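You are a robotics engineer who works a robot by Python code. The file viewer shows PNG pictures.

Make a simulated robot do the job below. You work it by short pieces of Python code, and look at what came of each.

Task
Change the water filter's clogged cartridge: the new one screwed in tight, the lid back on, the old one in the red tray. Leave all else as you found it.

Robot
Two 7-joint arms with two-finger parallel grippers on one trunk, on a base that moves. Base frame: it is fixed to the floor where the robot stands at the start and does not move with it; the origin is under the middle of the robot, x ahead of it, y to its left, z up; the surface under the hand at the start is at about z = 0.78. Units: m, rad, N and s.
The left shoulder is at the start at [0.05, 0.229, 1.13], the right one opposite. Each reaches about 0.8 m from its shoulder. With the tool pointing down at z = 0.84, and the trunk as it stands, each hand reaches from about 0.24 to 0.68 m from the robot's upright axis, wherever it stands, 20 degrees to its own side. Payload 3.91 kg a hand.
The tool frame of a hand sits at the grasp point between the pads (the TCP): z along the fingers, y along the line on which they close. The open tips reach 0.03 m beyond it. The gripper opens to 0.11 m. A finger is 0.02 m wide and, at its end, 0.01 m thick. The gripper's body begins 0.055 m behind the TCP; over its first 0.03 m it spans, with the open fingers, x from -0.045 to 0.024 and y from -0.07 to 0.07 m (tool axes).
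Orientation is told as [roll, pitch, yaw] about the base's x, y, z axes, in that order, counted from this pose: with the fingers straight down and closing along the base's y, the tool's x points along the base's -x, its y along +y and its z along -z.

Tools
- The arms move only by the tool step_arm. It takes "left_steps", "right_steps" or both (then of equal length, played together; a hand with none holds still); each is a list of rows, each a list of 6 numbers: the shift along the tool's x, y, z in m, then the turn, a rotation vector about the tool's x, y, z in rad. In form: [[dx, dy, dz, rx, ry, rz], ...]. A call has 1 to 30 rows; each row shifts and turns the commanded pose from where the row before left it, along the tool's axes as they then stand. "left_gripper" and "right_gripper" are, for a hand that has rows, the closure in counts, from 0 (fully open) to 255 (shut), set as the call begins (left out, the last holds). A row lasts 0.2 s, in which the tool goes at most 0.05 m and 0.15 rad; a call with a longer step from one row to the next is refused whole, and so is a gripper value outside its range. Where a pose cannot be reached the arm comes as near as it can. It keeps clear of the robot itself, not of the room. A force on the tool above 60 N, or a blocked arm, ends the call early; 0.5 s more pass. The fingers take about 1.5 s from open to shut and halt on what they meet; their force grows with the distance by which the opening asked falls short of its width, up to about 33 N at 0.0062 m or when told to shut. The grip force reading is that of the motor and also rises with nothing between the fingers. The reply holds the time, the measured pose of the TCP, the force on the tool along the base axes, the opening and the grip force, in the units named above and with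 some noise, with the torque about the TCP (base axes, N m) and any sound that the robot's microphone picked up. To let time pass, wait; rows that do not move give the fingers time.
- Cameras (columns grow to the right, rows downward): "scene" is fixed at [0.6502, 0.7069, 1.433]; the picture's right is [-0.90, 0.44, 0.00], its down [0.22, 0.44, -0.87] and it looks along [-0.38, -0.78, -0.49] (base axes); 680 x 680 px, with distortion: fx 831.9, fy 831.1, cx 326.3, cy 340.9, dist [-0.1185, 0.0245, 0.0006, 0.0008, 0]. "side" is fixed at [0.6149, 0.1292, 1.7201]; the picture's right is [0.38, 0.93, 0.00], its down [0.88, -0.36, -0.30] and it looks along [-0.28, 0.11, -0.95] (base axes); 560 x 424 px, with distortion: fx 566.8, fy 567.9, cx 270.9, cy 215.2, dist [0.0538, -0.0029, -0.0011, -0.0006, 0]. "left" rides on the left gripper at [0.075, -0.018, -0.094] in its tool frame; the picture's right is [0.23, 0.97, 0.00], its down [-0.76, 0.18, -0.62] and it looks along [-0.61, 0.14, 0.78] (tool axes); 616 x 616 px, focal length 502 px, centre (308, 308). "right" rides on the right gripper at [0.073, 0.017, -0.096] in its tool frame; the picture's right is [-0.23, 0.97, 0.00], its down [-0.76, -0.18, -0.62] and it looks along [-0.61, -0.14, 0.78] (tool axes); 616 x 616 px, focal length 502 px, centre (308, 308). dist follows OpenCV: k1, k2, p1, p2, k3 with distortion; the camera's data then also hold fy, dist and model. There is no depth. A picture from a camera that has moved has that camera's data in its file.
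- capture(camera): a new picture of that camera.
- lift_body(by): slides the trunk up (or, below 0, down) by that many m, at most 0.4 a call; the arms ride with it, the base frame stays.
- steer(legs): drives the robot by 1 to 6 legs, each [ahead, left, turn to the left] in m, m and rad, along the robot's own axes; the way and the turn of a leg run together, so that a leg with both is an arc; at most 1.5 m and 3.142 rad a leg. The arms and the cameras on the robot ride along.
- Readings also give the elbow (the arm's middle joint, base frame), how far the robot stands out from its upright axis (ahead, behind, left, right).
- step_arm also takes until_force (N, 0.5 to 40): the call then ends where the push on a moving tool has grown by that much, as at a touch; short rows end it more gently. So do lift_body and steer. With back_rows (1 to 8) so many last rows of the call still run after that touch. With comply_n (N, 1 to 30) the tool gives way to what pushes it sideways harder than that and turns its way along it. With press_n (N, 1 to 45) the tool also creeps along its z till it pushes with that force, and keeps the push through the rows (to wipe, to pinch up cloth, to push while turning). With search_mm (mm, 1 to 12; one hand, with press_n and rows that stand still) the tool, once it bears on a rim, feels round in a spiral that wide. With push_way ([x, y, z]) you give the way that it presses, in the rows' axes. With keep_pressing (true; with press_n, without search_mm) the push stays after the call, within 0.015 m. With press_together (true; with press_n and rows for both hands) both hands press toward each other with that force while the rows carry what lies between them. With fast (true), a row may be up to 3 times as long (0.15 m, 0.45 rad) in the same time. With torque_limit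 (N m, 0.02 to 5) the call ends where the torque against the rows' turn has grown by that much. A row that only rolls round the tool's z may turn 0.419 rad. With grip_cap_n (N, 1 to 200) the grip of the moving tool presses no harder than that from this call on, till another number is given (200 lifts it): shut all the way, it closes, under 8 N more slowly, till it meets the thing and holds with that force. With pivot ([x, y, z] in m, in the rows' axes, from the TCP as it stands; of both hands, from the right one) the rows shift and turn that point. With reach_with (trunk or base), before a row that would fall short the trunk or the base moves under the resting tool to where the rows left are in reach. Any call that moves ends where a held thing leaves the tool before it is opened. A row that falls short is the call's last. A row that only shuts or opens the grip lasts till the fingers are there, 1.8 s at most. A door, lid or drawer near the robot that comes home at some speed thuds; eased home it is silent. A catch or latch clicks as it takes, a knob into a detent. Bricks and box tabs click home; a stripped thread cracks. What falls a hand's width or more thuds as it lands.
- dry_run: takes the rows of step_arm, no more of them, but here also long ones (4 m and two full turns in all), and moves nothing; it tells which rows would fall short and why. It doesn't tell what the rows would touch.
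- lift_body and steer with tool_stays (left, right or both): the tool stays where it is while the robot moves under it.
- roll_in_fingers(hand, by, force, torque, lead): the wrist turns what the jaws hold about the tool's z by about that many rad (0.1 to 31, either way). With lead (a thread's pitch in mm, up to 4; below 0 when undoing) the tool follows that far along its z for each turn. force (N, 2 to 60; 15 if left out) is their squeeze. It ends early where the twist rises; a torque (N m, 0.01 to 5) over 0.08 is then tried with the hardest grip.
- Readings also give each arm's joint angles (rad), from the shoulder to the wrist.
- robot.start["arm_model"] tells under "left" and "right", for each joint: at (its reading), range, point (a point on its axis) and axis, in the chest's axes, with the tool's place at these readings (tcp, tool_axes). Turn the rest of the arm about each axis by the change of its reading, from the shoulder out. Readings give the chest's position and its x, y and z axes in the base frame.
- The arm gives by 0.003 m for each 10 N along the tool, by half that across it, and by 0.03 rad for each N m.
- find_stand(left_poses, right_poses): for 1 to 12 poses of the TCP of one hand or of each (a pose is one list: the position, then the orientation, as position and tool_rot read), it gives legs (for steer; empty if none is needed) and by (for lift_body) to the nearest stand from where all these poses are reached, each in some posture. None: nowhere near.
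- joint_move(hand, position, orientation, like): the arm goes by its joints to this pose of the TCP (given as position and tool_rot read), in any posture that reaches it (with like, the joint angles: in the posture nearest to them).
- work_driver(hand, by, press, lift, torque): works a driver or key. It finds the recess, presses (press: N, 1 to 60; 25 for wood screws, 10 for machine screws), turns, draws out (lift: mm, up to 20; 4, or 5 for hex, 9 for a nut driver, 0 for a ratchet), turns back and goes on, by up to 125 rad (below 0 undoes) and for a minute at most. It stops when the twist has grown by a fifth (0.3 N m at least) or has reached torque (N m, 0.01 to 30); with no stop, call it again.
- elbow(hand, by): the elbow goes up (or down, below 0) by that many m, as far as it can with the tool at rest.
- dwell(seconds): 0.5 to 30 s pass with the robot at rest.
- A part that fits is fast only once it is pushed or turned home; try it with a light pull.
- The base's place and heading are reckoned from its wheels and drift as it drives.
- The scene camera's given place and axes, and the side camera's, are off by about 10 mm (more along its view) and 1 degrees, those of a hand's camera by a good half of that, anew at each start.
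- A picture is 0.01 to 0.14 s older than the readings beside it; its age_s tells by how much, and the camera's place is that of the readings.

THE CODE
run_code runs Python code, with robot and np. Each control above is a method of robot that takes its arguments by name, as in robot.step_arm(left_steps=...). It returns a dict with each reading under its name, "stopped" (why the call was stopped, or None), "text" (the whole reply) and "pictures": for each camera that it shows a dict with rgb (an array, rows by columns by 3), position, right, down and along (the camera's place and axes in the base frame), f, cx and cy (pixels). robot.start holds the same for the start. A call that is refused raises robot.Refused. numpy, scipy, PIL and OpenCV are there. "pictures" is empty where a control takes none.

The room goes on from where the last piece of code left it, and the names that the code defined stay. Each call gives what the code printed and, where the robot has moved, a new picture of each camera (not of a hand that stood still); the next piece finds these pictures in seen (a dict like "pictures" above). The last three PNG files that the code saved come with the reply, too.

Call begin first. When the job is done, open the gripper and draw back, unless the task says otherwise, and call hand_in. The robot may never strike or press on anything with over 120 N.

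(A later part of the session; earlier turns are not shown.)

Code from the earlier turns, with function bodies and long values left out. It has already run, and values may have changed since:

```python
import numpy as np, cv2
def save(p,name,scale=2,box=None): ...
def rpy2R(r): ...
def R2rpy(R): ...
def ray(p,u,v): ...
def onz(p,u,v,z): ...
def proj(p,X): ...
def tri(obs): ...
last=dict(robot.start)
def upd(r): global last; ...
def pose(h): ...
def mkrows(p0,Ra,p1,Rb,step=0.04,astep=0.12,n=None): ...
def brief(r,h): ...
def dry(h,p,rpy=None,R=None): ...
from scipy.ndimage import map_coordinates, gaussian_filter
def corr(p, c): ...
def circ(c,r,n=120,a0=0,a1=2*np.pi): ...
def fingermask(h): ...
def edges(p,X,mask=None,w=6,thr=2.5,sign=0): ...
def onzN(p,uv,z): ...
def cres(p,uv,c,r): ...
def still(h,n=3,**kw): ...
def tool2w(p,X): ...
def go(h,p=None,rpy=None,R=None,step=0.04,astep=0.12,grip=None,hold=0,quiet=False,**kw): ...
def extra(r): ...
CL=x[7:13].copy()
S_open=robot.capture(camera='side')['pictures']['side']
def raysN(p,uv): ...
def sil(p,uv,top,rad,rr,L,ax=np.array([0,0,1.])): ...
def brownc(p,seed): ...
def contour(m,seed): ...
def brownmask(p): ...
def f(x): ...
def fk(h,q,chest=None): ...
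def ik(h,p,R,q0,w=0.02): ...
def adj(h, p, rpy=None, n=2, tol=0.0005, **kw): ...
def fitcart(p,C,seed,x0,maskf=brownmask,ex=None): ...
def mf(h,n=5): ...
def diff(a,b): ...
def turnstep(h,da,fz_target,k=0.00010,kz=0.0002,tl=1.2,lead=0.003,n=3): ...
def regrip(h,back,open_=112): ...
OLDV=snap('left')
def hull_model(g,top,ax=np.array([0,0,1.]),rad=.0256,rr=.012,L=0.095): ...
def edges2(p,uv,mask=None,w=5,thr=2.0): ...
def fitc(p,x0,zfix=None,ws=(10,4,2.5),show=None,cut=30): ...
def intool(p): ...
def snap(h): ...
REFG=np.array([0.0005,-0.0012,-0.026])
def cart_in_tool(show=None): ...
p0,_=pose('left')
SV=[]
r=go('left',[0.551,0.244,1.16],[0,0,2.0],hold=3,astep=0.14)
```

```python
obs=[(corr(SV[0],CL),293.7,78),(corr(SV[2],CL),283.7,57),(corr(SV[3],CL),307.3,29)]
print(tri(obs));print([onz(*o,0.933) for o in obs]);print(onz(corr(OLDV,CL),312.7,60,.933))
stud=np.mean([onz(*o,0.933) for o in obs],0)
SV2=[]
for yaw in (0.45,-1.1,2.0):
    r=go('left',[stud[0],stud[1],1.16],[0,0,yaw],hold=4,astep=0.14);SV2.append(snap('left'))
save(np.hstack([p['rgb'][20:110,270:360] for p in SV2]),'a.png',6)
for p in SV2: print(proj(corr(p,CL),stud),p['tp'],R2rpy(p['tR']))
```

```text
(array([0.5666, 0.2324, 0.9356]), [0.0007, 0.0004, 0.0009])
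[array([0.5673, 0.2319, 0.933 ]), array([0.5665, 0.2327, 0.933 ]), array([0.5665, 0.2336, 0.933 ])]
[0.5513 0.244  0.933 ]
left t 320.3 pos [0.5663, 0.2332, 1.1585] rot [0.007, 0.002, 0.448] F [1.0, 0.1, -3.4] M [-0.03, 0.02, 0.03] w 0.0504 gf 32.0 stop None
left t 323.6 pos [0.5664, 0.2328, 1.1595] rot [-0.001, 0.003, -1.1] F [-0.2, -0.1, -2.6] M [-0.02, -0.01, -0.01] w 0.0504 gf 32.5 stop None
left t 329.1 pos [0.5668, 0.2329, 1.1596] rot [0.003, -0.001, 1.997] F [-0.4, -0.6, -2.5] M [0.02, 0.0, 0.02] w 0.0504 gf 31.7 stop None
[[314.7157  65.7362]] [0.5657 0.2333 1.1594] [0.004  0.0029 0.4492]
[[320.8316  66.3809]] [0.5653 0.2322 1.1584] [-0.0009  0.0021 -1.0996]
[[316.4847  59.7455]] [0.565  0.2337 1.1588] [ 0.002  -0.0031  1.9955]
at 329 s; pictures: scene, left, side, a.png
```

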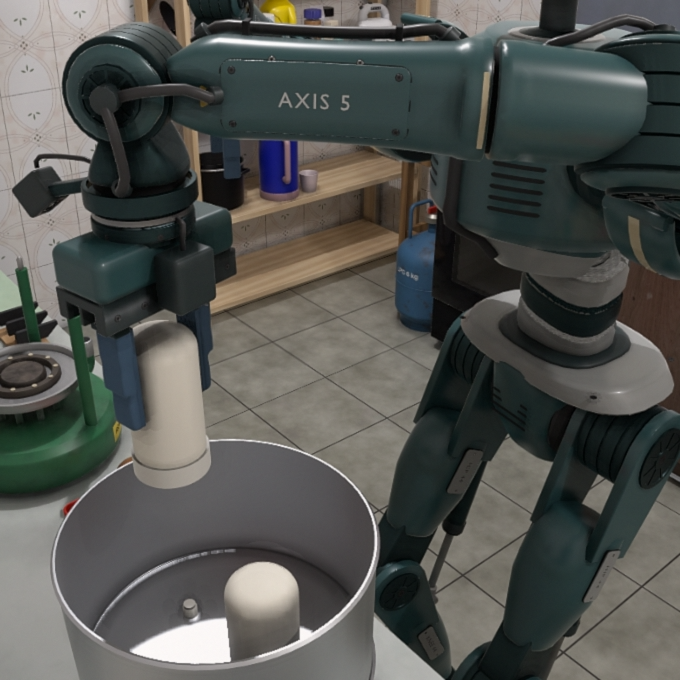

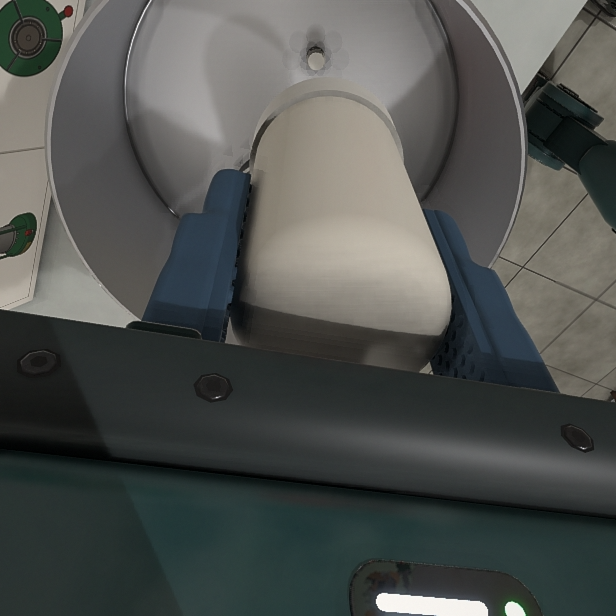

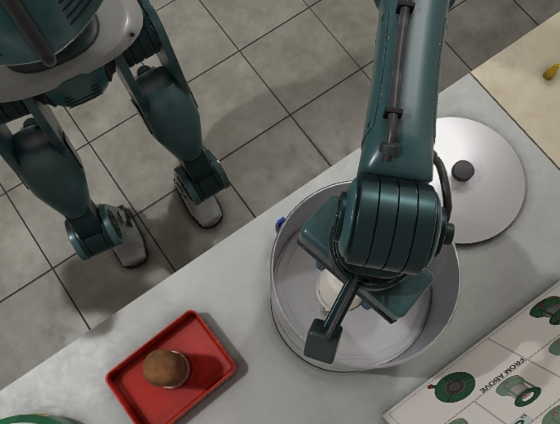

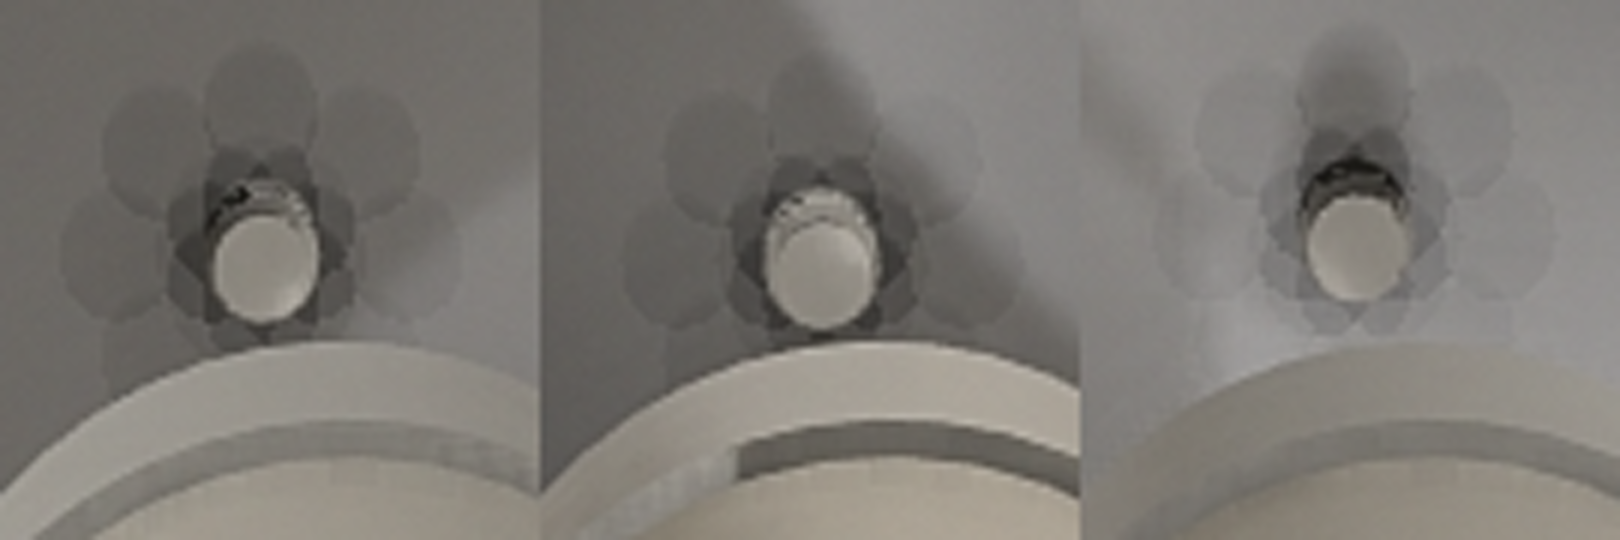

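```python
obs2=[(corr(p,CL),*uv) for p,uv in zip(SV2,[(313.9,64.2),(316.9,65.6),(315.9,60.7)])]
print([onz(*o,0.934) for o in obs2]);X,e=tri(obs+obs2);print(X,e)
stud=np.mean([onz(*o,0.934) for o in obs+obs2],0);print(stud)
r=go('left',[stud[0],stud[1],1.10],[0,0,2.0],step=0.015)
r=go('left',[stud[0],stud[1],1.025],step=0.005,until_force=4)
r=mf('left',4)
for i in range(2):
    p=snap('left');print(p['tp'],R2rpy(p['tR']),'tip',p['tp']+p['tR']@[0,0,0.082])
save(robot.capture(camera='scene')['pictures']['scene'],'a.png',4,(120,480,320,680))
```

```text
[array([0.5662, 0.2317, 0.934 ]), array([0.5645, 0.2317, 0.934 ]), array([0.5668, 0.2332, 0.934 ])]
[0.5663 0.2324 0.9342] [0.0009, 0.0001, 0.0012, 0.0007, 0.0019, 0.001]
[0.5663 0.2324 0.934 ]
left t 330.5 pos [0.5666, 0.2332, 1.0986] rot [0.003, -0.001, 1.997] F [-0.2, -0.5, -2.7] M [0.0, 0.03, -0.01] w 0.0504 gf 32.4 stop None
left t 334.2 pos [0.5655, 0.2334, 1.024] rot [0.001, -0.003, 1.995] F [0.0, 0.5, -2.2] M [-0.04, -0.02, 0.01] w 0.0504 gf 32.3 stop None
   mean [0.24, 0.05, -2.73] pos [0.5654, 0.2337, 1.0237] rot [0.003, -0.003, 1.997] M [0.01, -0.01, -0.01] w 0.0504 32.5
[0.5644 0.234  1.024 ] [ 0.004  -0.0031  1.9958] tip [0.564  0.2341 0.942 ]
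[0.5644 0.234  1.024 ] [ 0.004  -0.0031  1.9958] tip [0.564  0.2341 0.942 ]
at 335 s; pictures: scene, left, side, a.png
```

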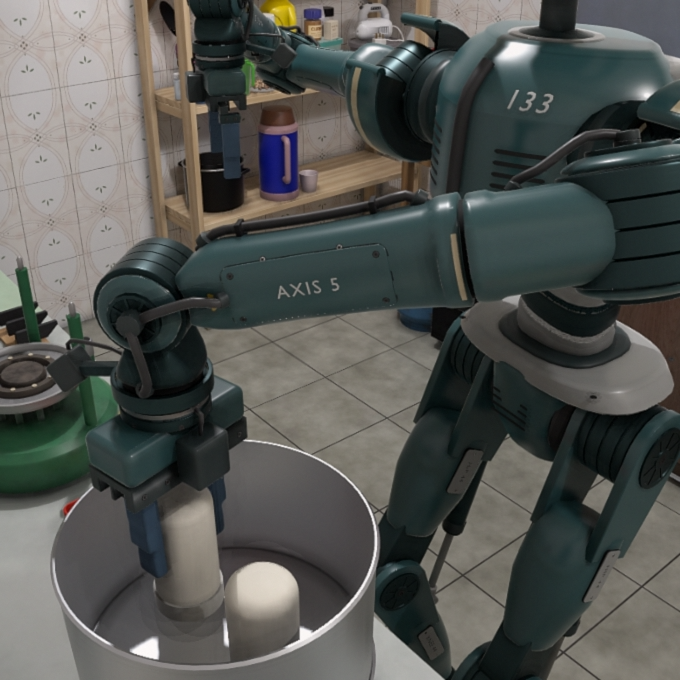

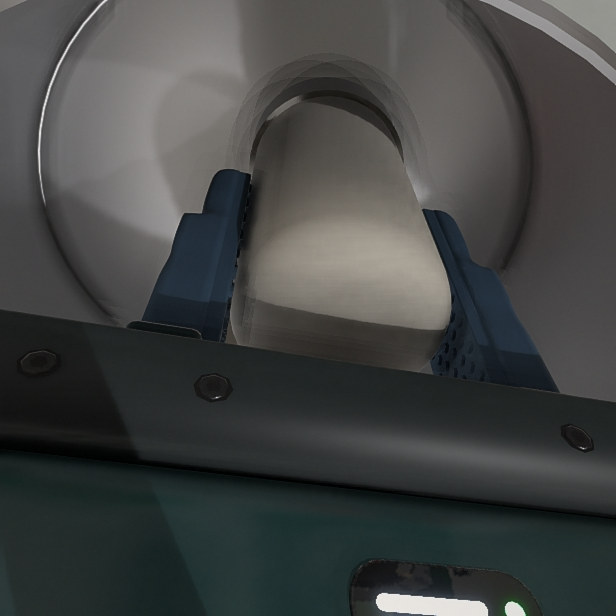

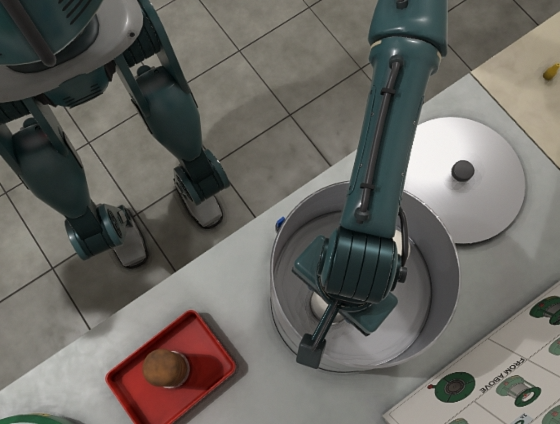

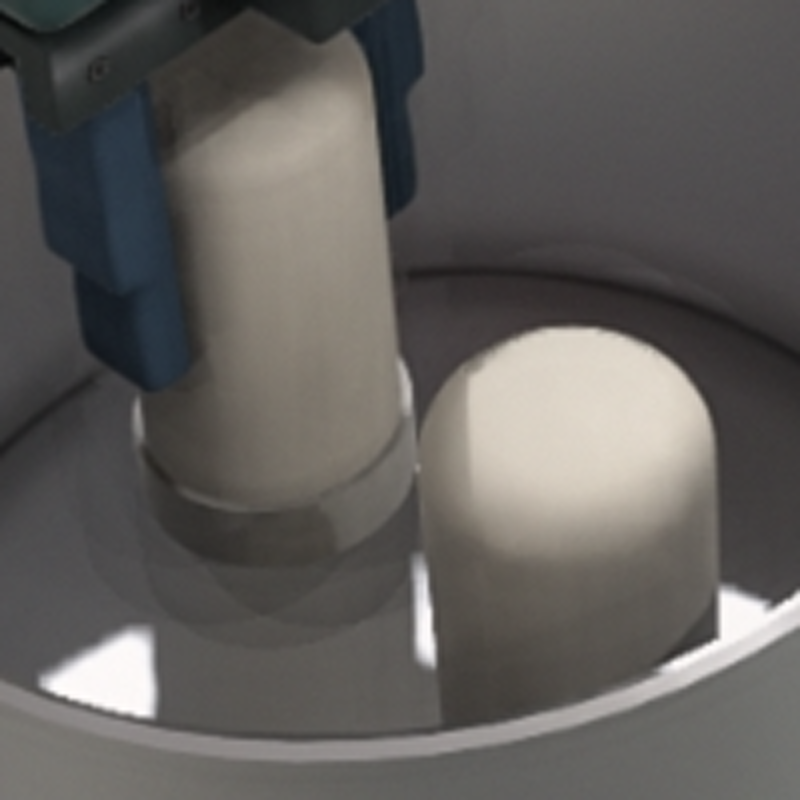

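```python
def nudge(h,d,rv=(0,0,0),hold=3,**kw):
    p0,Ra=pose(h)
    r=upd(robot.step_arm(**{h+'_steps':[list(map(float,np.r_[Ra.T@np.array(d),Ra.T@np.array(rv)]))]+[[0.]*6]*hold},**kw));return r
def tipnow():
    p=snap('left');t=p['tp']+p['tR']@[0,0,0.082];print('  cam pose',p['tp'],R2rpy(p['tR']),'tip',t);return t,p
t,p=tipnow()
zax=p['tR'][:,2];rv=np.cross(zax,[0,0,-1])*0.7
r=nudge('left',[0.0017,-0.0014,0],rv);brief(r,'left');t,p=tipnow()
d=(stud-t)*[1,1,0]
if np.linalg.norm(d)>0.0008:
    r=nudge('left',d*0.7);brief(r,'left');t,p=tipnow()
p0,Ra=pose('left')
r=upd(robot.step_arm(left_steps=[list(map(float,Ra.T@[0,0,-0.0012]))+[0,0,0]]*20,until_force=4));brief(r,'left');extra(r)
r=mf('left',4);t,p=tipnow()
save(robot.capture(camera='scene')['pictures']['scene'],'a.png',4,(120,480,320,680))
```

```text
cam pose [0.5644 0.234  1.024 ] [ 0.004  -0.0031  1.9958] tip [0.564  0.2341 0.942 ]
left t 335.9 pos [0.5699, 0.2324, 1.0231] rot [0.004, -0.004, 1.996] F [-0.1, -0.2, -2.2] M [0.01, 0.03, -0.01] w 0.0504 gf 32.1 stop None
  cam pose [0.5661 0.2334 1.0242] [ 0.0034 -0.0039  1.9962] tip [0.5657 0.2336 0.9422]
left t 336.8 pos [0.5677, 0.2321, 1.0226] rot [0.003, -0.002, 1.998] F [0.9, -0.8, -3.5] M [0.0, 0.02, 0.02] w 0.0504 gf 32.3 stop None
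  cam pose [0.5656 0.2307 1.0227] [ 0.0026 -0.0025  1.9962] tip [0.5653 0.2308 0.9407]
left t 340.6 pos [0.5678, 0.2319, 1.0072] rot [0.0, -0.003, 1.997] F [-1.5, 0.0, -2.9] M [0.02, -0.07, 0.04] w 0.0504 gf 32.4 stop stopped in row 16 (left hand): the force on the tool changed by as much as was asked; the commanded pose now lies on the row's line, as far along as the tool got
   mean [-0.22, 1.49, -2.68] pos [0.5678, 0.2318, 1.0072] rot [0.0, -0.003, 1.997] M [0.0, -0.07, -0.02] w 0.0504 31.8
  cam pose [0.5649 0.233  1.0075] [-0.001  -0.0012  1.9959] tip [0.5649 0.2331 0.9255]
at 341 s; pictures: scene, left, side, a.png
```

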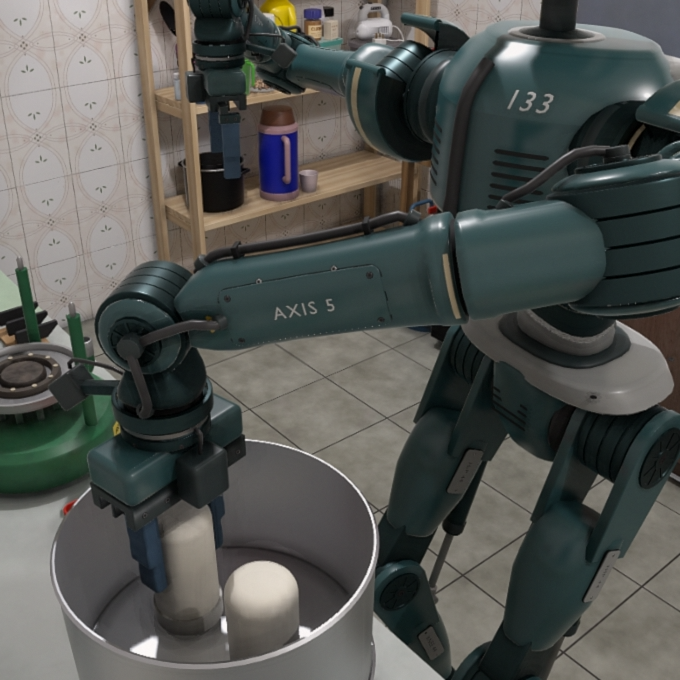

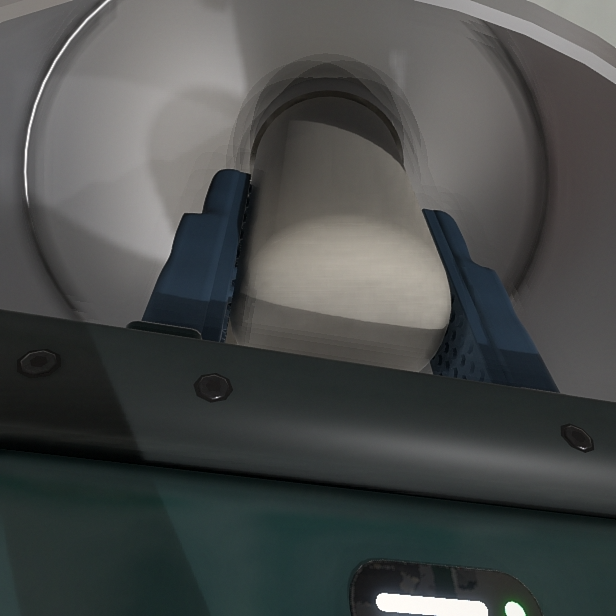

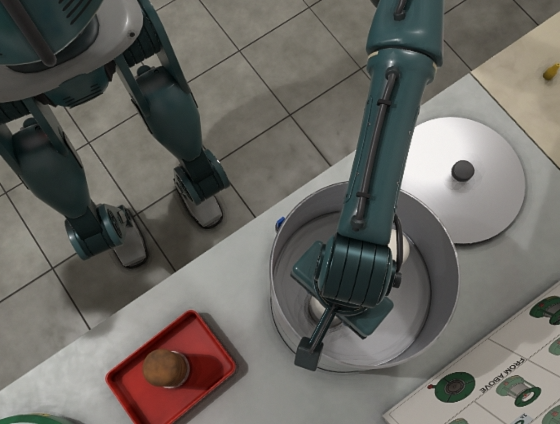

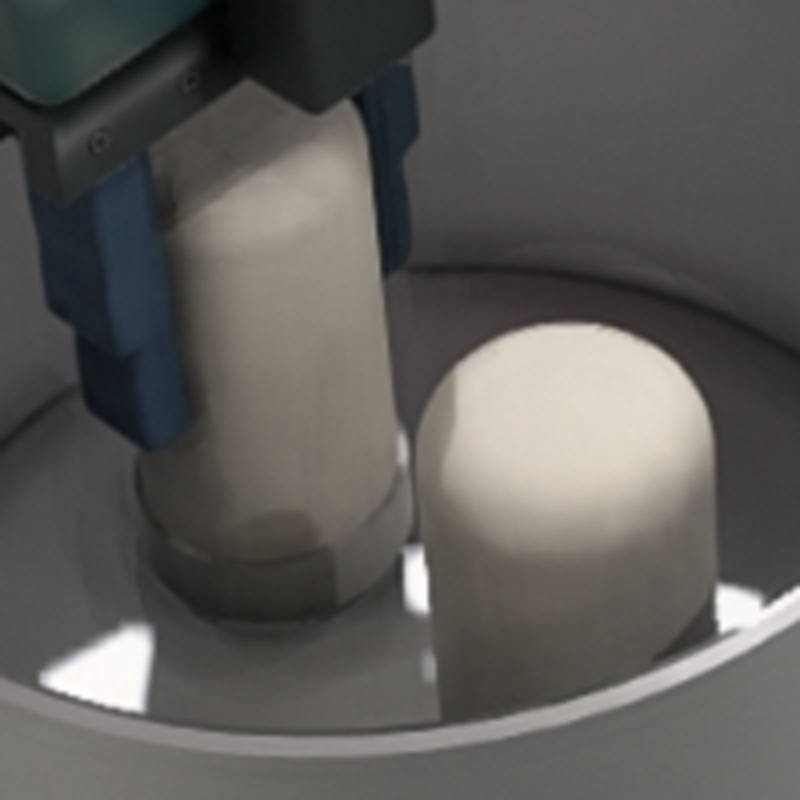

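```python
r=nudge('left',[0,0,-0.0012]);brief(r,'left');print(r.get('left_mean force'))
S2=robot.capture(camera='side')['pictures']['side']
tot=0
for i in range(17):
    r=turnstep('left',-0.3,2.5,lead=0.0018,tl=0.3)
    tot+=0.3
    if r['stopped'] or np.linalg.norm(r['left_force'])>14: break
print(tot)
save(robot.capture(camera='scene')['pictures']['scene'],'a.png',4,(120,480,320,680))
```

```text
left t 342.3 pos [0.5678, 0.2318, 1.0072] rot [0.0, -0.003, 1.997] F [0.8, 3.3, -0.7] M [0.03, -0.1, -0.03] w 0.0504 gf 32.0 stop None
[0.2, 3.0, -0.6]
yaw 1.70 [0.001, -0.001] pos [0.5677, 0.2318, 1.0071] F [-0.04, 1.05, 2.08] M [0.0, 0.03, -0.03] w 0.0504 
yaw 1.40 [0.0, -0.003] pos [0.5677, 0.2318, 1.007] F [0.32, 0.5, 2.64] M [0.03, 0.05, 0.05] w 0.0504 
yaw 1.10 [-0.001, -0.002] pos [0.5677, 0.2319, 1.007] F [0.84, 0.81, 2.82] M [-0.01, -0.01, 0.06] w 0.0504 
yaw 0.80 [-0.001, -0.002] pos [0.5676, 0.2319, 1.0069] F [0.29, 0.65, 2.28] M [-0.04, 0.05, 0.04] w 0.0504 
yaw 0.50 [0.001, 0.0] pos [0.5676, 0.2319, 1.0068] F [0.25, 0.76, 2.75] M [0.07, 0.0, 0.04] w 0.0504 
yaw 0.20 [0.0, -0.002] pos [0.5676, 0.2319, 1.0067] F [1.29, 2.0, 2.83] M [-0.02, 0.02, 0.04] w 0.0504 
yaw -0.10 [0.002, 0.0] pos [0.5658, 0.2322, 1.0065] F [0.91, 0.13, 2.55] M [0.0, 0.01, 0.04] w 0.0504 
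yaw -0.40 [0.001, -0.002] pos [0.5658, 0.2322, 1.0064] F [0.63, 0.76, 3.28] M [0.0, 0.03, 0.06] w 0.0504 
yaw -0.70 [0.001, -0.002] pos [0.5658, 0.2322, 1.0064] F [0.73, 0.23, 0.52] M [-0.03, 0.0, -0.01] w 0.0504 
yaw -1.00 [0.0, -0.001] pos [0.5658, 0.2323, 1.0063] F [0.1, 0.27, 2.65] M [0.02, 0.04, -0.03] w 0.0504 
yaw -1.30 [0.0, -0.001] pos [0.5659, 0.2323, 1.0062] F [0.33, 0.14, 0.89] M [-0.01, -0.03, -0.01] w 0.0504 
yaw -1.60 [-0.001, -0.002] pos [0.5659, 0.2323, 1.0061] F [0.03, 0.16, 2.09] M [0.0, 0.0, -0.02] w 0.0504 
yaw -1.90 [-0.001, -0.002] pos [0.5659, 0.2323, 1.006] F [-0.1, 1.32, 4.47] M [0.03, 0.04, 0.01] w 0.0504 
yaw -2.20 [-0.002, -0.002] pos [0.5685, 0.2316, 1.0056] F [-2.08, 1.55, 3.52] M [0.03, 0.02, 0.04] w 0.0504 
yaw -2.50 [-0.001, -0.002] pos [0.5685, 0.2316, 1.0055] F [-2.08, 1.33, 3.78] M [-0.02, 0.0, 0.0] w 0.0504 
yaw -2.80 [0.001, -0.003] pos [0.5685, 0.2316, 1.0055] F [0.97, -0.12, 1.15] M [-0.02, -0.02, 0.0] w 0.0504 
yaw -3.10 [0.001, -0.002] pos [0.5685, 0.2316, 1.0054] F [1.31, -2.8, 2.06] M [-0.01, 0.03, 0.01] w 0.0504 
5.099999999999999
at 364 s; pictures: scene, left, side, a.png
```

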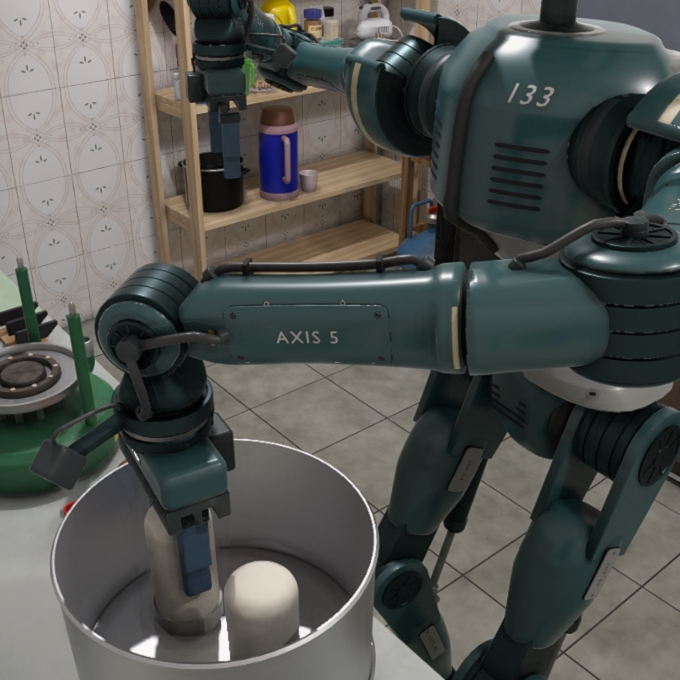

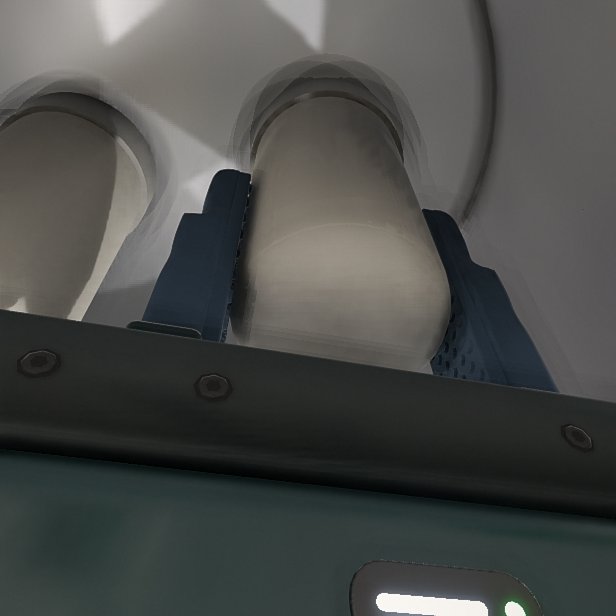

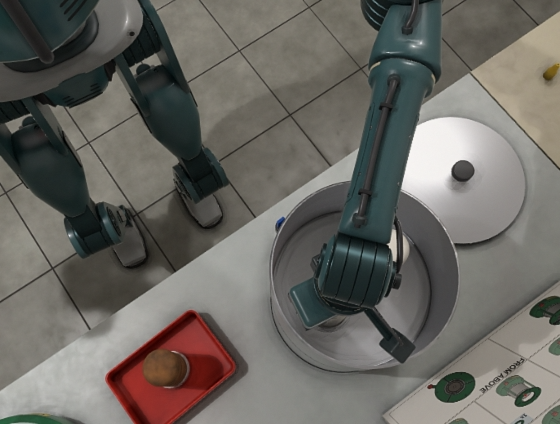

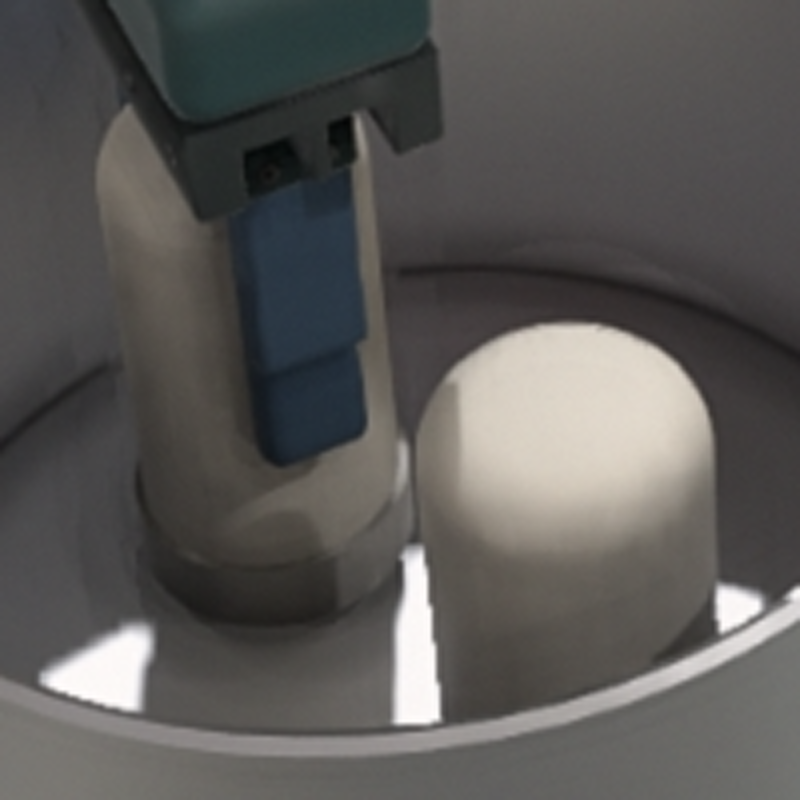

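```python
def stroke(nmax,fz=2.5,back=5.1):
    global tot
    nudge('left',[0,0,0.0006],hold=1)
    r=regrip('left',-back)
    x,_=cart_in_tool()
    r=upd(robot.step_arm(left_steps=[[0]*6]*5,left_gripper=255));r=mf('left',3)
    for i in range(nmax):
        r=turnstep('left',-0.3,fz,lead=0.0018,tl=0.2);tot+=0.3
        if r['stopped'] or np.linalg.norm(r['left_force'])>fz+12 or abs(r['left_moment'][2])>0.15: return False
    return True
if stroke(17): stroke(17)
print(tot)
save(robot.capture(camera='scene')['pictures']['scene'],'a.png',4,(120,480,320,680))
```

```text
left t 366.3 pos [0.5686, 0.2316, 1.0054] rot [0.001, -0.002, -3.105] F [-0.2, 0.4, 0.1] M [-0.02, -0.02, -0.03] w 0.0617 gf 0.0 stop None
left t 370.6 pos [0.5695, 0.2317, 1.0037] rot [0.004, -0.002, 2.003] F [0.8, -1.6, 0.5] M [-0.01, -0.01, 0.01] w 0.0617 gf 0.0 stop None
fit [-0.     -0.0001  0.0269] med 0.224092311279667 148 in tool [ 0.     -0.0001 -0.0269]
   mean [-0.08, -0.44, -0.14] pos [0.5688, 0.2314, 1.0039] rot [0.004, 0.0, 2.001] M [-0.03, -0.01, 0.02] w 0.0506 32.6
yaw 1.70 [0.003, 0.0] pos [0.5688, 0.2313, 1.0038] F [-0.15, -0.21, 0.09] M [0.01, 0.03, 0.0] w 0.0506 
yaw 1.40 [0.004, 0.0] pos [0.5687, 0.2313, 1.0037] F [-0.21, -1.74, 2.64] M [-0.02, 0.01, -0.02] w 0.0506 
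yaw 1.10 [0.001, 0.001] pos [0.5687, 0.2313, 1.0036] F [0.38, 0.33, 2.66] M [-0.03, 0.01, 0.01] w 0.0506 
yaw 0.80 [0.004, 0.001] pos [0.5687, 0.2314, 1.0036] F [0.7, -0.51, 3.41] M [-0.02, 0.02, 0.04] w 0.0506 
yaw 0.50 [0.004, 0.0] pos [0.5686, 0.2314, 1.0035] F [0.15, -0.21, 2.46] M [-0.01, 0.01, 0.05] w 0.0506 
yaw 0.20 [0.004, 0.001] pos [0.5686, 0.2314, 1.0034] F [0.34, -0.44, 2.39] M [-0.04, 0.0, 0.04] w 0.0506 
yaw -0.10 [0.003, 0.001] pos [0.5677, 0.2315, 1.0038] F [0.74, -0.11, 3.08] M [0.0, -0.01, 0.04] w 0.0506 
yaw -0.40 [0.003, 0.0] pos [0.5677, 0.2316, 1.0037] F [0.28, -0.27, 2.05] M [-0.03, 0.04, 0.01] w 0.0506 
yaw -0.69 [0.003, 0.0] pos [0.5677, 0.2316, 1.0036] F [1.5, 1.68, 3.2] M [0.01, 0.05, 0.0] w 0.0506 
yaw -1.00 [0.003, 0.001] pos [0.5677, 0.2316, 1.0036] F [0.77, 0.28, 0.59] M [0.0, -0.04, 0.0] w 0.0506 
yaw -1.30 [0.003, 0.0] pos [0.5677, 0.2317, 1.0035] F [0.45, 0.21, 2.4] M [-0.02, 0.02, -0.02] w 0.0506 
yaw -1.60 [0.004, 0.0] pos [0.5678, 0.2317, 1.0034] F [0.29, 0.38, 2.3] M [0.04, 0.0, 0.03] w 0.0506 
yaw -1.90 [0.004, -0.001] pos [0.5678, 0.2317, 1.0033] F [0.75, 0.64, 3.01] M [0.04, -0.01, 0.04] w 0.0506 
yaw -2.20 [0.004, 0.001] pos [0.5672, 0.2327, 1.0037] F [0.73, 0.39, 2.59] M [0.03, 0.0, 0.05] w 0.0506 
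yaw -2.50 [0.004, 0.0] pos [0.5673, 0.2327, 1.0036] F [-0.99, -1.45, 2.41] M [0.01, -0.01, -0.01] w 0.0506 
yaw -2.80 [0.005, -0.001] pos [0.5673, 0.2326, 1.0036] F [0.31, -0.44, 2.36] M [-0.02, 0.02, 0.02] w 0.0506 
yaw -3.10 [0.002, 0.0] pos [0.5673, 0.2326, 1.0035] F [0.47, -0.51, 0.01] M [0.06, -0.05, -0.01] w 0.0506 
left t 396.2 pos [0.5673, 0.2326, 1.0035] rot [0.002, 0.0, -3.097] F [0.4, 0.6, 0.0] M [0.01, -0.01, 0.02] w 0.0614 gf 0.1 stop None
left t 400.1 pos [0.5674, 0.2331, 1.0037] rot [0.001, 0.001, 2.001] F [0.4, 0.0, -0.2] M [-0.03, -0.01, 0.0] w 0.0614 gf 0.0 stop None
fit [-0.0007 -0.0008  0.027 ] med 0.2450991619629422 146 in tool [ 0.0007 -0.0008 -0.027 ]
   mean [0.06, 0.19, -0.18] pos [0.5671, 0.2329, 1.0036] rot [0.003, 0.003, 2.0] M [0.03, 0.0, -0.03] w 0.0512 32.7
yaw 1.70 [0.003, 0.004] pos [0.5672, 0.2329, 1.0035] F [0.5, 0.37, 1.96] M [-0.03, 0.0, -0.02] w 0.0512 
yaw 1.40 [0.003, 0.003] pos [0.5673, 0.2329, 1.0034] F [0.74, 0.27, 2.22] M [0.0, 0.0, 0.03] w 0.0512 
yaw 1.11 [0.003, 0.001] pos [0.5674, 0.2328, 1.0033] F [0.77, 0.3, 2.43] M [-0.02, 0.04, 0.01] w 0.0512 
yaw 0.80 [0.002, 0.0] pos [0.5675, 0.2328, 1.0033] F [0.98, 0.51, 2.82] M [-0.01, 0.02, 0.05] w 0.0512 
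yaw 0.50 [0.003, 0.002] pos [0.5675, 0.2327, 1.0032] F [0.78, 0.05, 0.25] M [0.0, -0.01, 0.01] w 0.0512 
yaw 0.20 [0.004, 0.001] pos [0.5674, 0.233, 1.0029] F [0.3, 0.47, 2.05] M [0.03, 0.01, 0.0] w 0.0512 
yaw -0.10 [0.004, 0.002] pos [0.5674, 0.2329, 1.0028] F [0.19, 0.19, 2.77] M [-0.02, 0.0, 0.06] w 0.0512 
yaw -0.40 [0.003, 0.002] pos [0.5674, 0.2328, 1.0027] F [0.12, 0.22, 2.81] M [0.0, 0.04, 0.05] w 0.0512 
yaw -0.70 [0.005, 0.002] pos [0.5673, 0.2327, 1.0026] F [1.27, -0.04, 5.12] M [-0.02, 0.04, 0.07] w 0.0512 
yaw -1.00 [0.004, 0.001] pos [0.5672, 0.2327, 1.0026] F [0.79, -0.3, 3.31] M [-0.04, -0.02, 0.04] w 0.0512 
yaw -1.30 [0.003, 0.002] pos [0.5671, 0.2326, 1.0025] F [0.79, -0.47, 3.11] M [-0.01, 0.05, 0.01] w 0.0512 
yaw -1.60 [0.002, 0.002] pos [0.567, 0.2326, 1.0024] F [2.81, -1.28, 2.63] M [0.02, 0.07, 0.03] w 0.0512 
yaw -1.90 [0.006, 0.001] pos [0.5684, 0.2303, 1.0023] F [0.31, -0.04, 2.84] M [-0.01, 0.0, 0.04] w 0.0512 
yaw -2.20 [0.003, 0.002] pos [0.5683, 0.2303, 1.0022] F [0.25, -0.24, 2.94] M [-0.01, 0.0, 0.05] w 0.0512 
yaw -2.50 [0.005, 0.002] pos [0.5682, 0.2304, 1.0021] F [-2.52, -0.57, 2.96] M [0.04, -0.11, 0.02] w 0.0512 
yaw -2.80 [0.004, 0.002] pos [0.5682, 0.2305, 1.002] F [0.46, 0.36, 3.01] M [-0.01, 0.04, 0.04] w 0.0512 
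yaw -3.10 [0.003, 0.002] pos [0.5682, 0.2306, 1.002] F [0.1, -0.03, 0.54] M [0.05, 0.01, -0.04] w 0.0512 
15.300000000000015
at 424 s; pictures: scene, left, side, a.png
```

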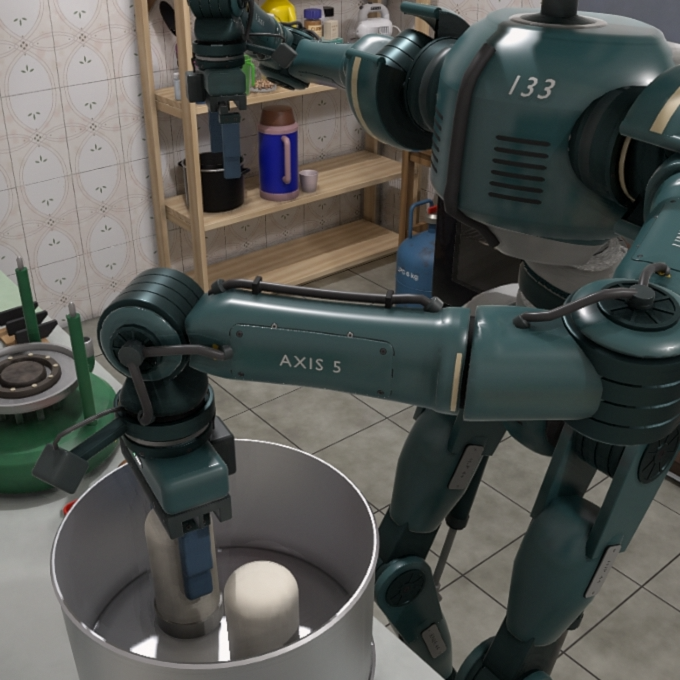

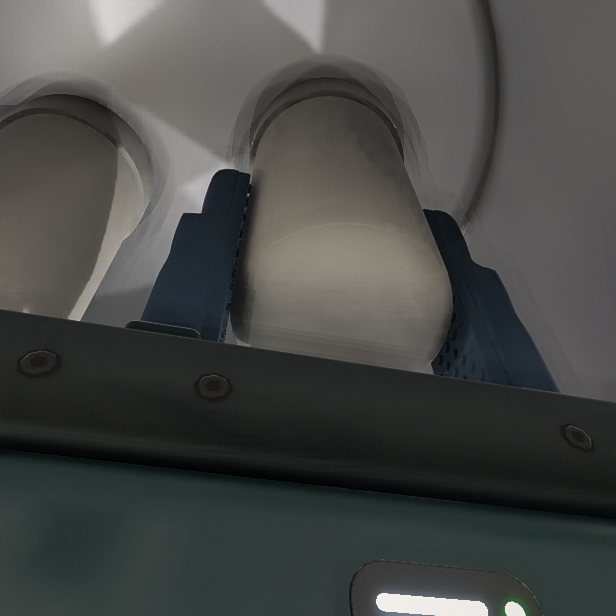

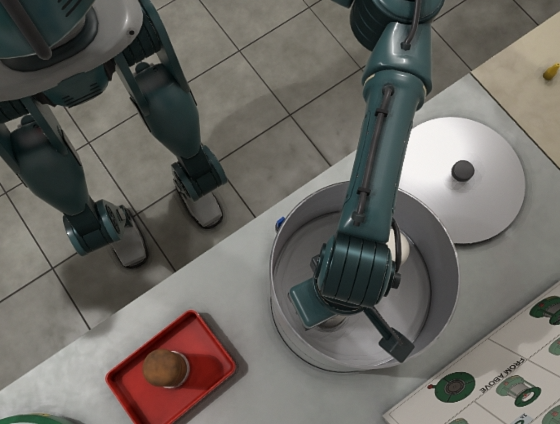

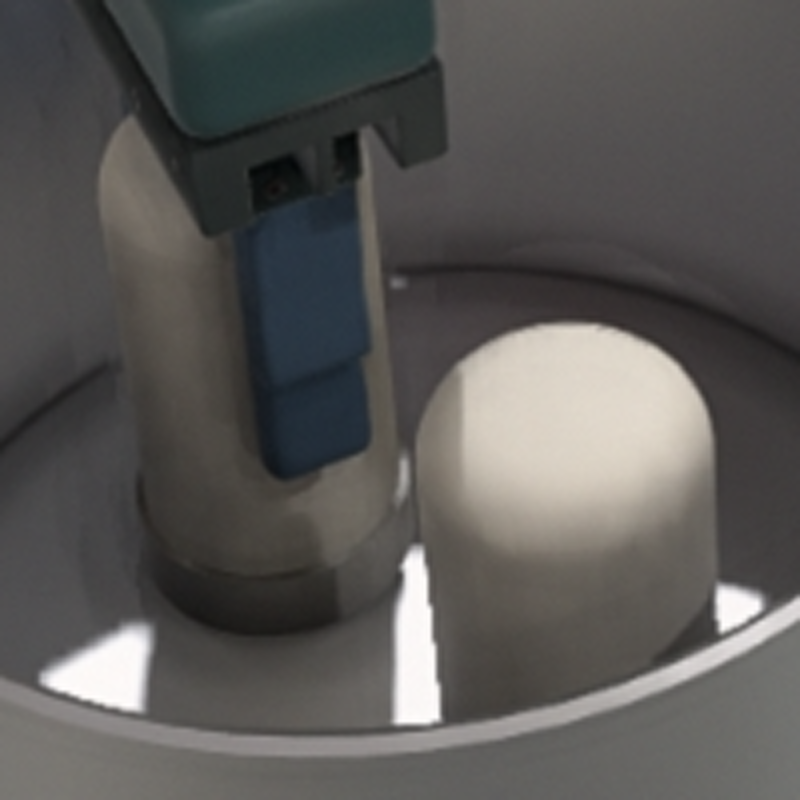

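```python
print(last['left_elbow'],last['left_joint angles'])
r=regrip('left',-5.1)
print(last['left_elbow'])
if last['left_elbow'][2]<1.24:
    r=upd(robot.elbow(hand='left',by=float(1.26-last['left_elbow'][2])));brief(r,'left');extra(r);print(r['left_elbow'])
x,_=cart_in_tool()
d=(x-REFG)*[1,1,0]
if np.abs(d).max()>0.0008:
    r=upd(robot.step_arm(left_steps=[list(map(float,d*0.8))+[0,0,0]]+[[0]*6]*3));x,_=cart_in_tool()
r=upd(robot.step_arm(left_steps=[[0]*6]*5,left_gripper=255));r=mf('left',3)
S3=robot.capture(camera='side')['pictures']['side']
for i in range(25):
    da=0.3 if tot<17.3 else 0.15
    r=turnstep('left',-da,6,lead=0.0018,tl=0.2);tot+=da
    if r['stopped'] or np.linalg.norm(r['left_force'])>18 or abs(r['left_moment'][2])>0.15 or r['left_tool_rot'][2]<-2.9: break
print(tot)
```

```text
[0.3229, 0.4026, 1.188] [1.419, 0.511, -1.436, 1.288, 1.429, -1.588, -2.428]
left t 425.3 pos [0.5682, 0.2306, 1.002] rot [0.003, 0.002, -3.104] F [0.0, -0.1, -0.2] M [-0.01, -0.01, -0.04] w 0.062 gf 0.1 stop None
left t 429.2 pos [0.5673, 0.2324, 1.0016] rot [0.0, 0.003, 2.003] F [-0.1, -0.4, -0.2] M [0.0, 0.01, 0.0] w 0.062 gf 0.1 stop None
[0.3169, 0.3949, 1.15]
left t 430.8 pos [0.5679, 0.2309, 1.0006] rot [0.0, 0.0, 1.998] F [0.4, 0.4, -0.1] M [-0.02, 0.03, 0.02] w 0.062 gf 0.0 stop None
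[0.321, 0.4044, 1.2176]
fit [-0.0002 -0.0014  0.027 ] med 0.1986802547804732 137 in tool [ 0.0002 -0.0014 -0.027 ]
   mean [-0.12, 0.04, -0.18] pos [0.5681, 0.2309, 1.0005] rot [0.0, 0.0, 1.998] M [0.02, -0.02, -0.04] w 0.0508 33.1
yaw 1.70 [0.0, 0.001] pos [0.5681, 0.2309, 1.0004] F [0.1, 0.21, 4.39] M [-0.01, 0.05, 0.01] w 0.0508 
yaw 1.40 [0.0, 0.0] pos [0.5681, 0.2309, 1.0004] F [-2.41, 1.03, 3.95] M [0.01, 0.04, 0.02] w 0.0508 
yaw 1.10 [0.0, -0.001] pos [0.5681, 0.2309, 1.0003] F [-0.42, 0.26, 5.34] M [-0.02, 0.11, 0.01] w 0.0508 
yaw 0.80 [0.0, 0.0] pos [0.5681, 0.2309, 1.0002] F [-0.17, 0.63, 3.97] M [0.03, 0.04, 0.04] w 0.0508 
yaw 0.50 [-0.001, -0.001] pos [0.5681, 0.2309, 1.0001] F [-0.26, 0.49, 5.66] M [0.0, 0.05, 0.02] w 0.0508 
yaw 0.20 [-0.001, -0.001] pos [0.5672, 0.2323, 1.0006] F [2.04, -0.22, 6.86] M [0.02, 0.16, 0.05] w 0.0508 
yaw -0.10 [0.001, 0.0] pos [0.5672, 0.2323, 1.0005] F [-0.71, 0.57, 5.06] M [-0.01, 0.06, 0.03] w 0.0508 
yaw -0.25 [-0.001, -0.001] pos [0.5672, 0.2323, 1.0005] F [-0.77, 0.29, 5.34] M [0.01, 0.1, 0.02] w 0.0508 
yaw -0.40 [-0.001, 0.0] pos [0.5672, 0.2323, 1.0005] F [-1.03, 0.33, 7.3] M [-0.01, 0.08, 0.01] w 0.0508 
yaw -0.55 [0.0, 0.0] pos [0.5672, 0.2323, 1.0004] F [-0.42, 0.57, 5.54] M [-0.01, 0.08, 0.04] w 0.0508 
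yaw -0.70 [0.0, 0.0] pos [0.5672, 0.2323, 1.0004] F [-1.08, 0.34, 5.84] M [0.06, 0.07, 0.04] w 0.0508 
yaw -0.85 [-0.001, 0.0] pos [0.5672, 0.2323, 1.0003] F [-1.59, -1.07, 5.02] M [0.02, 0.08, 0.03] w 0.0508 
yaw -1.00 [-0.001, 0.0] pos [0.5672, 0.2323, 1.0003] F [-0.57, 0.7, 5.65] M [0.04, 0.09, 0.01] w 0.0508 
yaw -1.14 [0.0, 0.0] pos [0.5672, 0.2323, 1.0002] F [1.78, -0.46, 7.3] M [0.03, 0.16, 0.09] w 0.0508 
yaw -1.29 [0.0, 0.0] pos [0.5672, 0.2323, 1.0002] F [-0.53, 0.59, 5.43] M [0.01, 0.07, 0.21] w 0.0508 
18.60000000000001
at 453 s; pictures: scene, left, side
```

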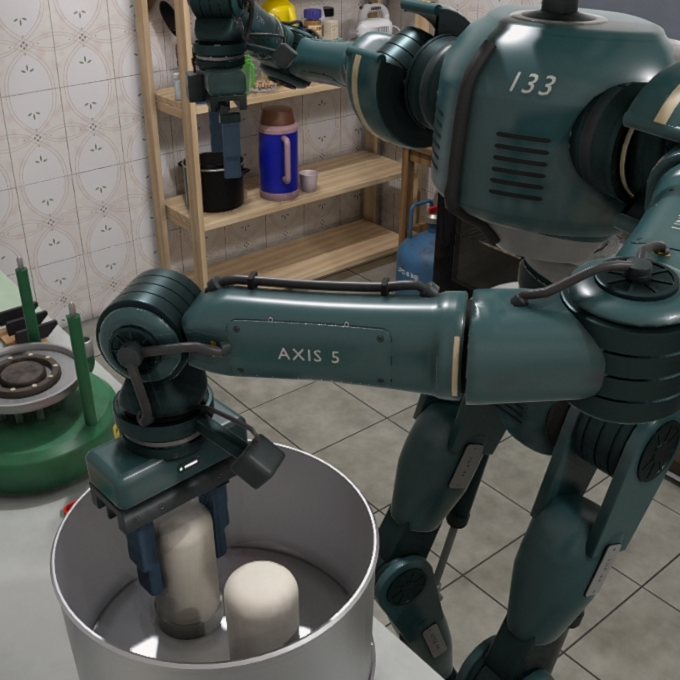

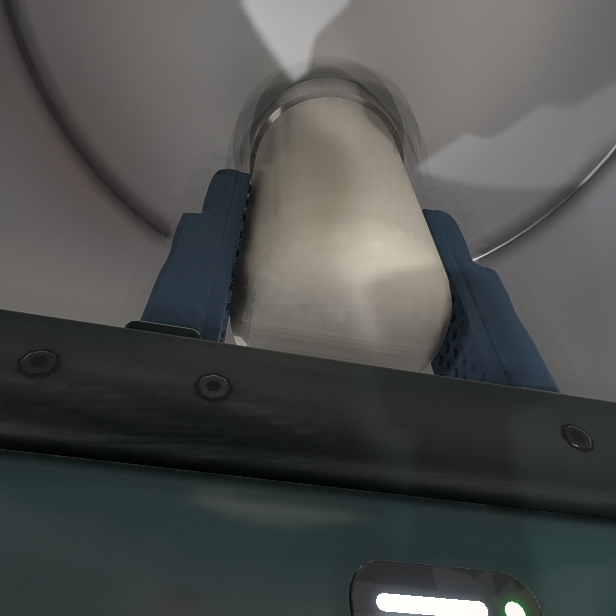

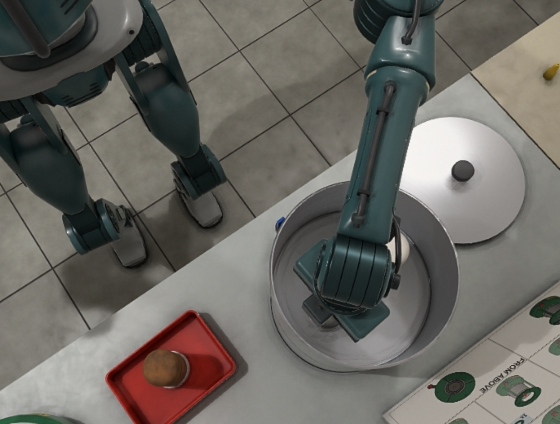

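```python
def tapc(p):
    im=p['rgb'][205:245,262:300].astype(float);w=np.clip(im[...,2]-im[...,0]-25,0,None);yy,xx=np.mgrid[205:245,262:300]
    return np.array([(w*xx).sum(),(w*yy).sum()])/w.sum()
def goodc(p):
    im=gaussian_filter(p['rgb'][555:610,222:310].astype(float).mean(2),.7);w=(im>150)*1.;yy,xx=np.mgrid[555:610,222:310]
    return np.array([(w*xx).sum(),(w*yy).sum()])/w.sum()
print('tap start',tapc(S_open),'now',tapc(seen['side']))
def mz(n=4):
    v=[]
    for i in range(n):
        r=upd(robot.step_arm(left_steps=[[0.]*6]));v.append(r['left_moment'][2])
    return np.mean(v)
r=nudge('left',[0,0,-0.0016]);print(r.get('left_mean force'))
for i in range(14):
    r=upd(robot.step_arm(left_steps=[[0,0,0,0,0,0.02]]*2+[[0]*6]*2,torque_limit=0.3));tot+=0.04
    m=mz(2);t=tapc(robot.capture(camera='side')['pictures']['side'])
    print('%.2f'%tot,r['left_tool_rot'][2],'Mz %.2f'%m,r['left_force'],'tap',t,r['stopped']);extra(r)
    if r['stopped'] or m>0.5 or np.linalg.norm(t-tapc(S3))>1.5: break
```

```text
tap start [280.301  220.6101] now [280.0482 220.466 ]
[-0.95, 0.76, 8.84]
18.64 -1.333 Mz 0.23 [-1.1, -0.1, 9.3] tap [280.0582 220.466 ] None
18.68 -1.373 Mz 0.24 [-0.1, 0.7, 7.5] tap [280.0726 220.4513] None
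18.72 -1.412 Mz 0.30 [-0.9, 0.4, 9.5] tap [280.0773 220.4352] None
18.76 -1.449 Mz 0.29 [-0.8, 0.8, 9.7] tap [280.0441 220.5026] None
18.80 -1.491 Mz 0.32 [-0.8, 0.9, 9.4] tap [280.072  220.4475] None
18.84 -1.532 Mz 0.29 [-0.9, 0.2, 9.7] tap [280.0707 220.4548] None
18.88 -1.543 Mz 0.01 [0.5, 0.7, 1.7] tap [280.0578 220.4842] stopped in row 3 (left hand): the torque grew by the amount asked; the commanded pose is now the measured one
at 464 s; pictures: scene, left, side
```

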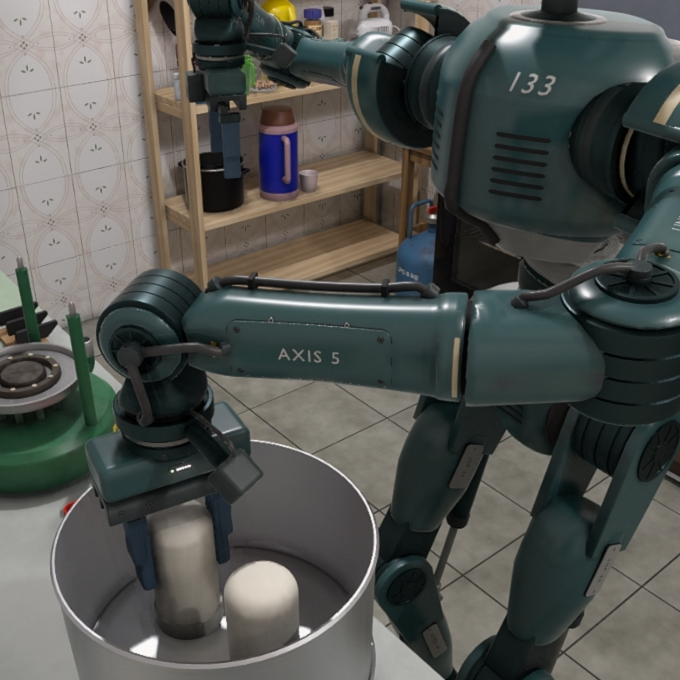

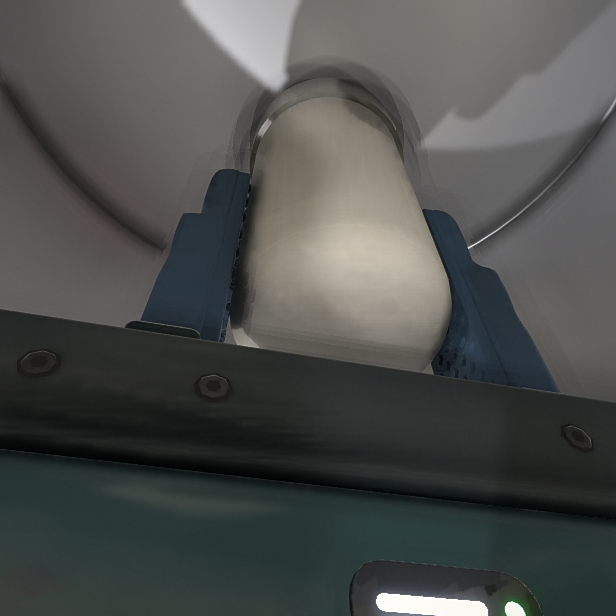

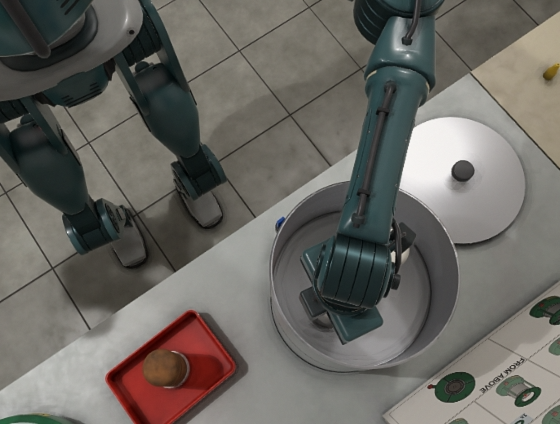

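```python
r=nudge('left',[0,0,-0.002]);print(r.get('left_mean force'),r['left_tool_rot'])
for i in range(5):
    r=upd(robot.step_arm(left_steps=[[0,0,0,0,0,0.006]]+[[0]*6]*3,torque_limit=0.5))
    t=tapc(robot.capture(camera='side')['pictures']['side'])
    print(r['left_tool_rot'][2],r['left_moment'],r['left_force'],'tap',t,r['stopped']);extra(r)
    if r['stopped'] or r['left_moment'][2]>0.48: break
```

```text
[0.27, 0.3, 5.8] [0.0, 0.001, -1.543]
-1.543 [-0.05, 0.06, -0.02] [-2.9, 3.0, 6.4] tap [280.0723 220.4544] None
-1.543 [0.01, 0.05, 0.24] [-2.5, 0.9, 6.3] tap [280.0775 220.4628] None
-1.543 [0.03, 0.02, 0.49] [-1.9, 1.7, 6.7] tap [280.0782 220.4183] None
at 469 s; pictures: scene, side
```

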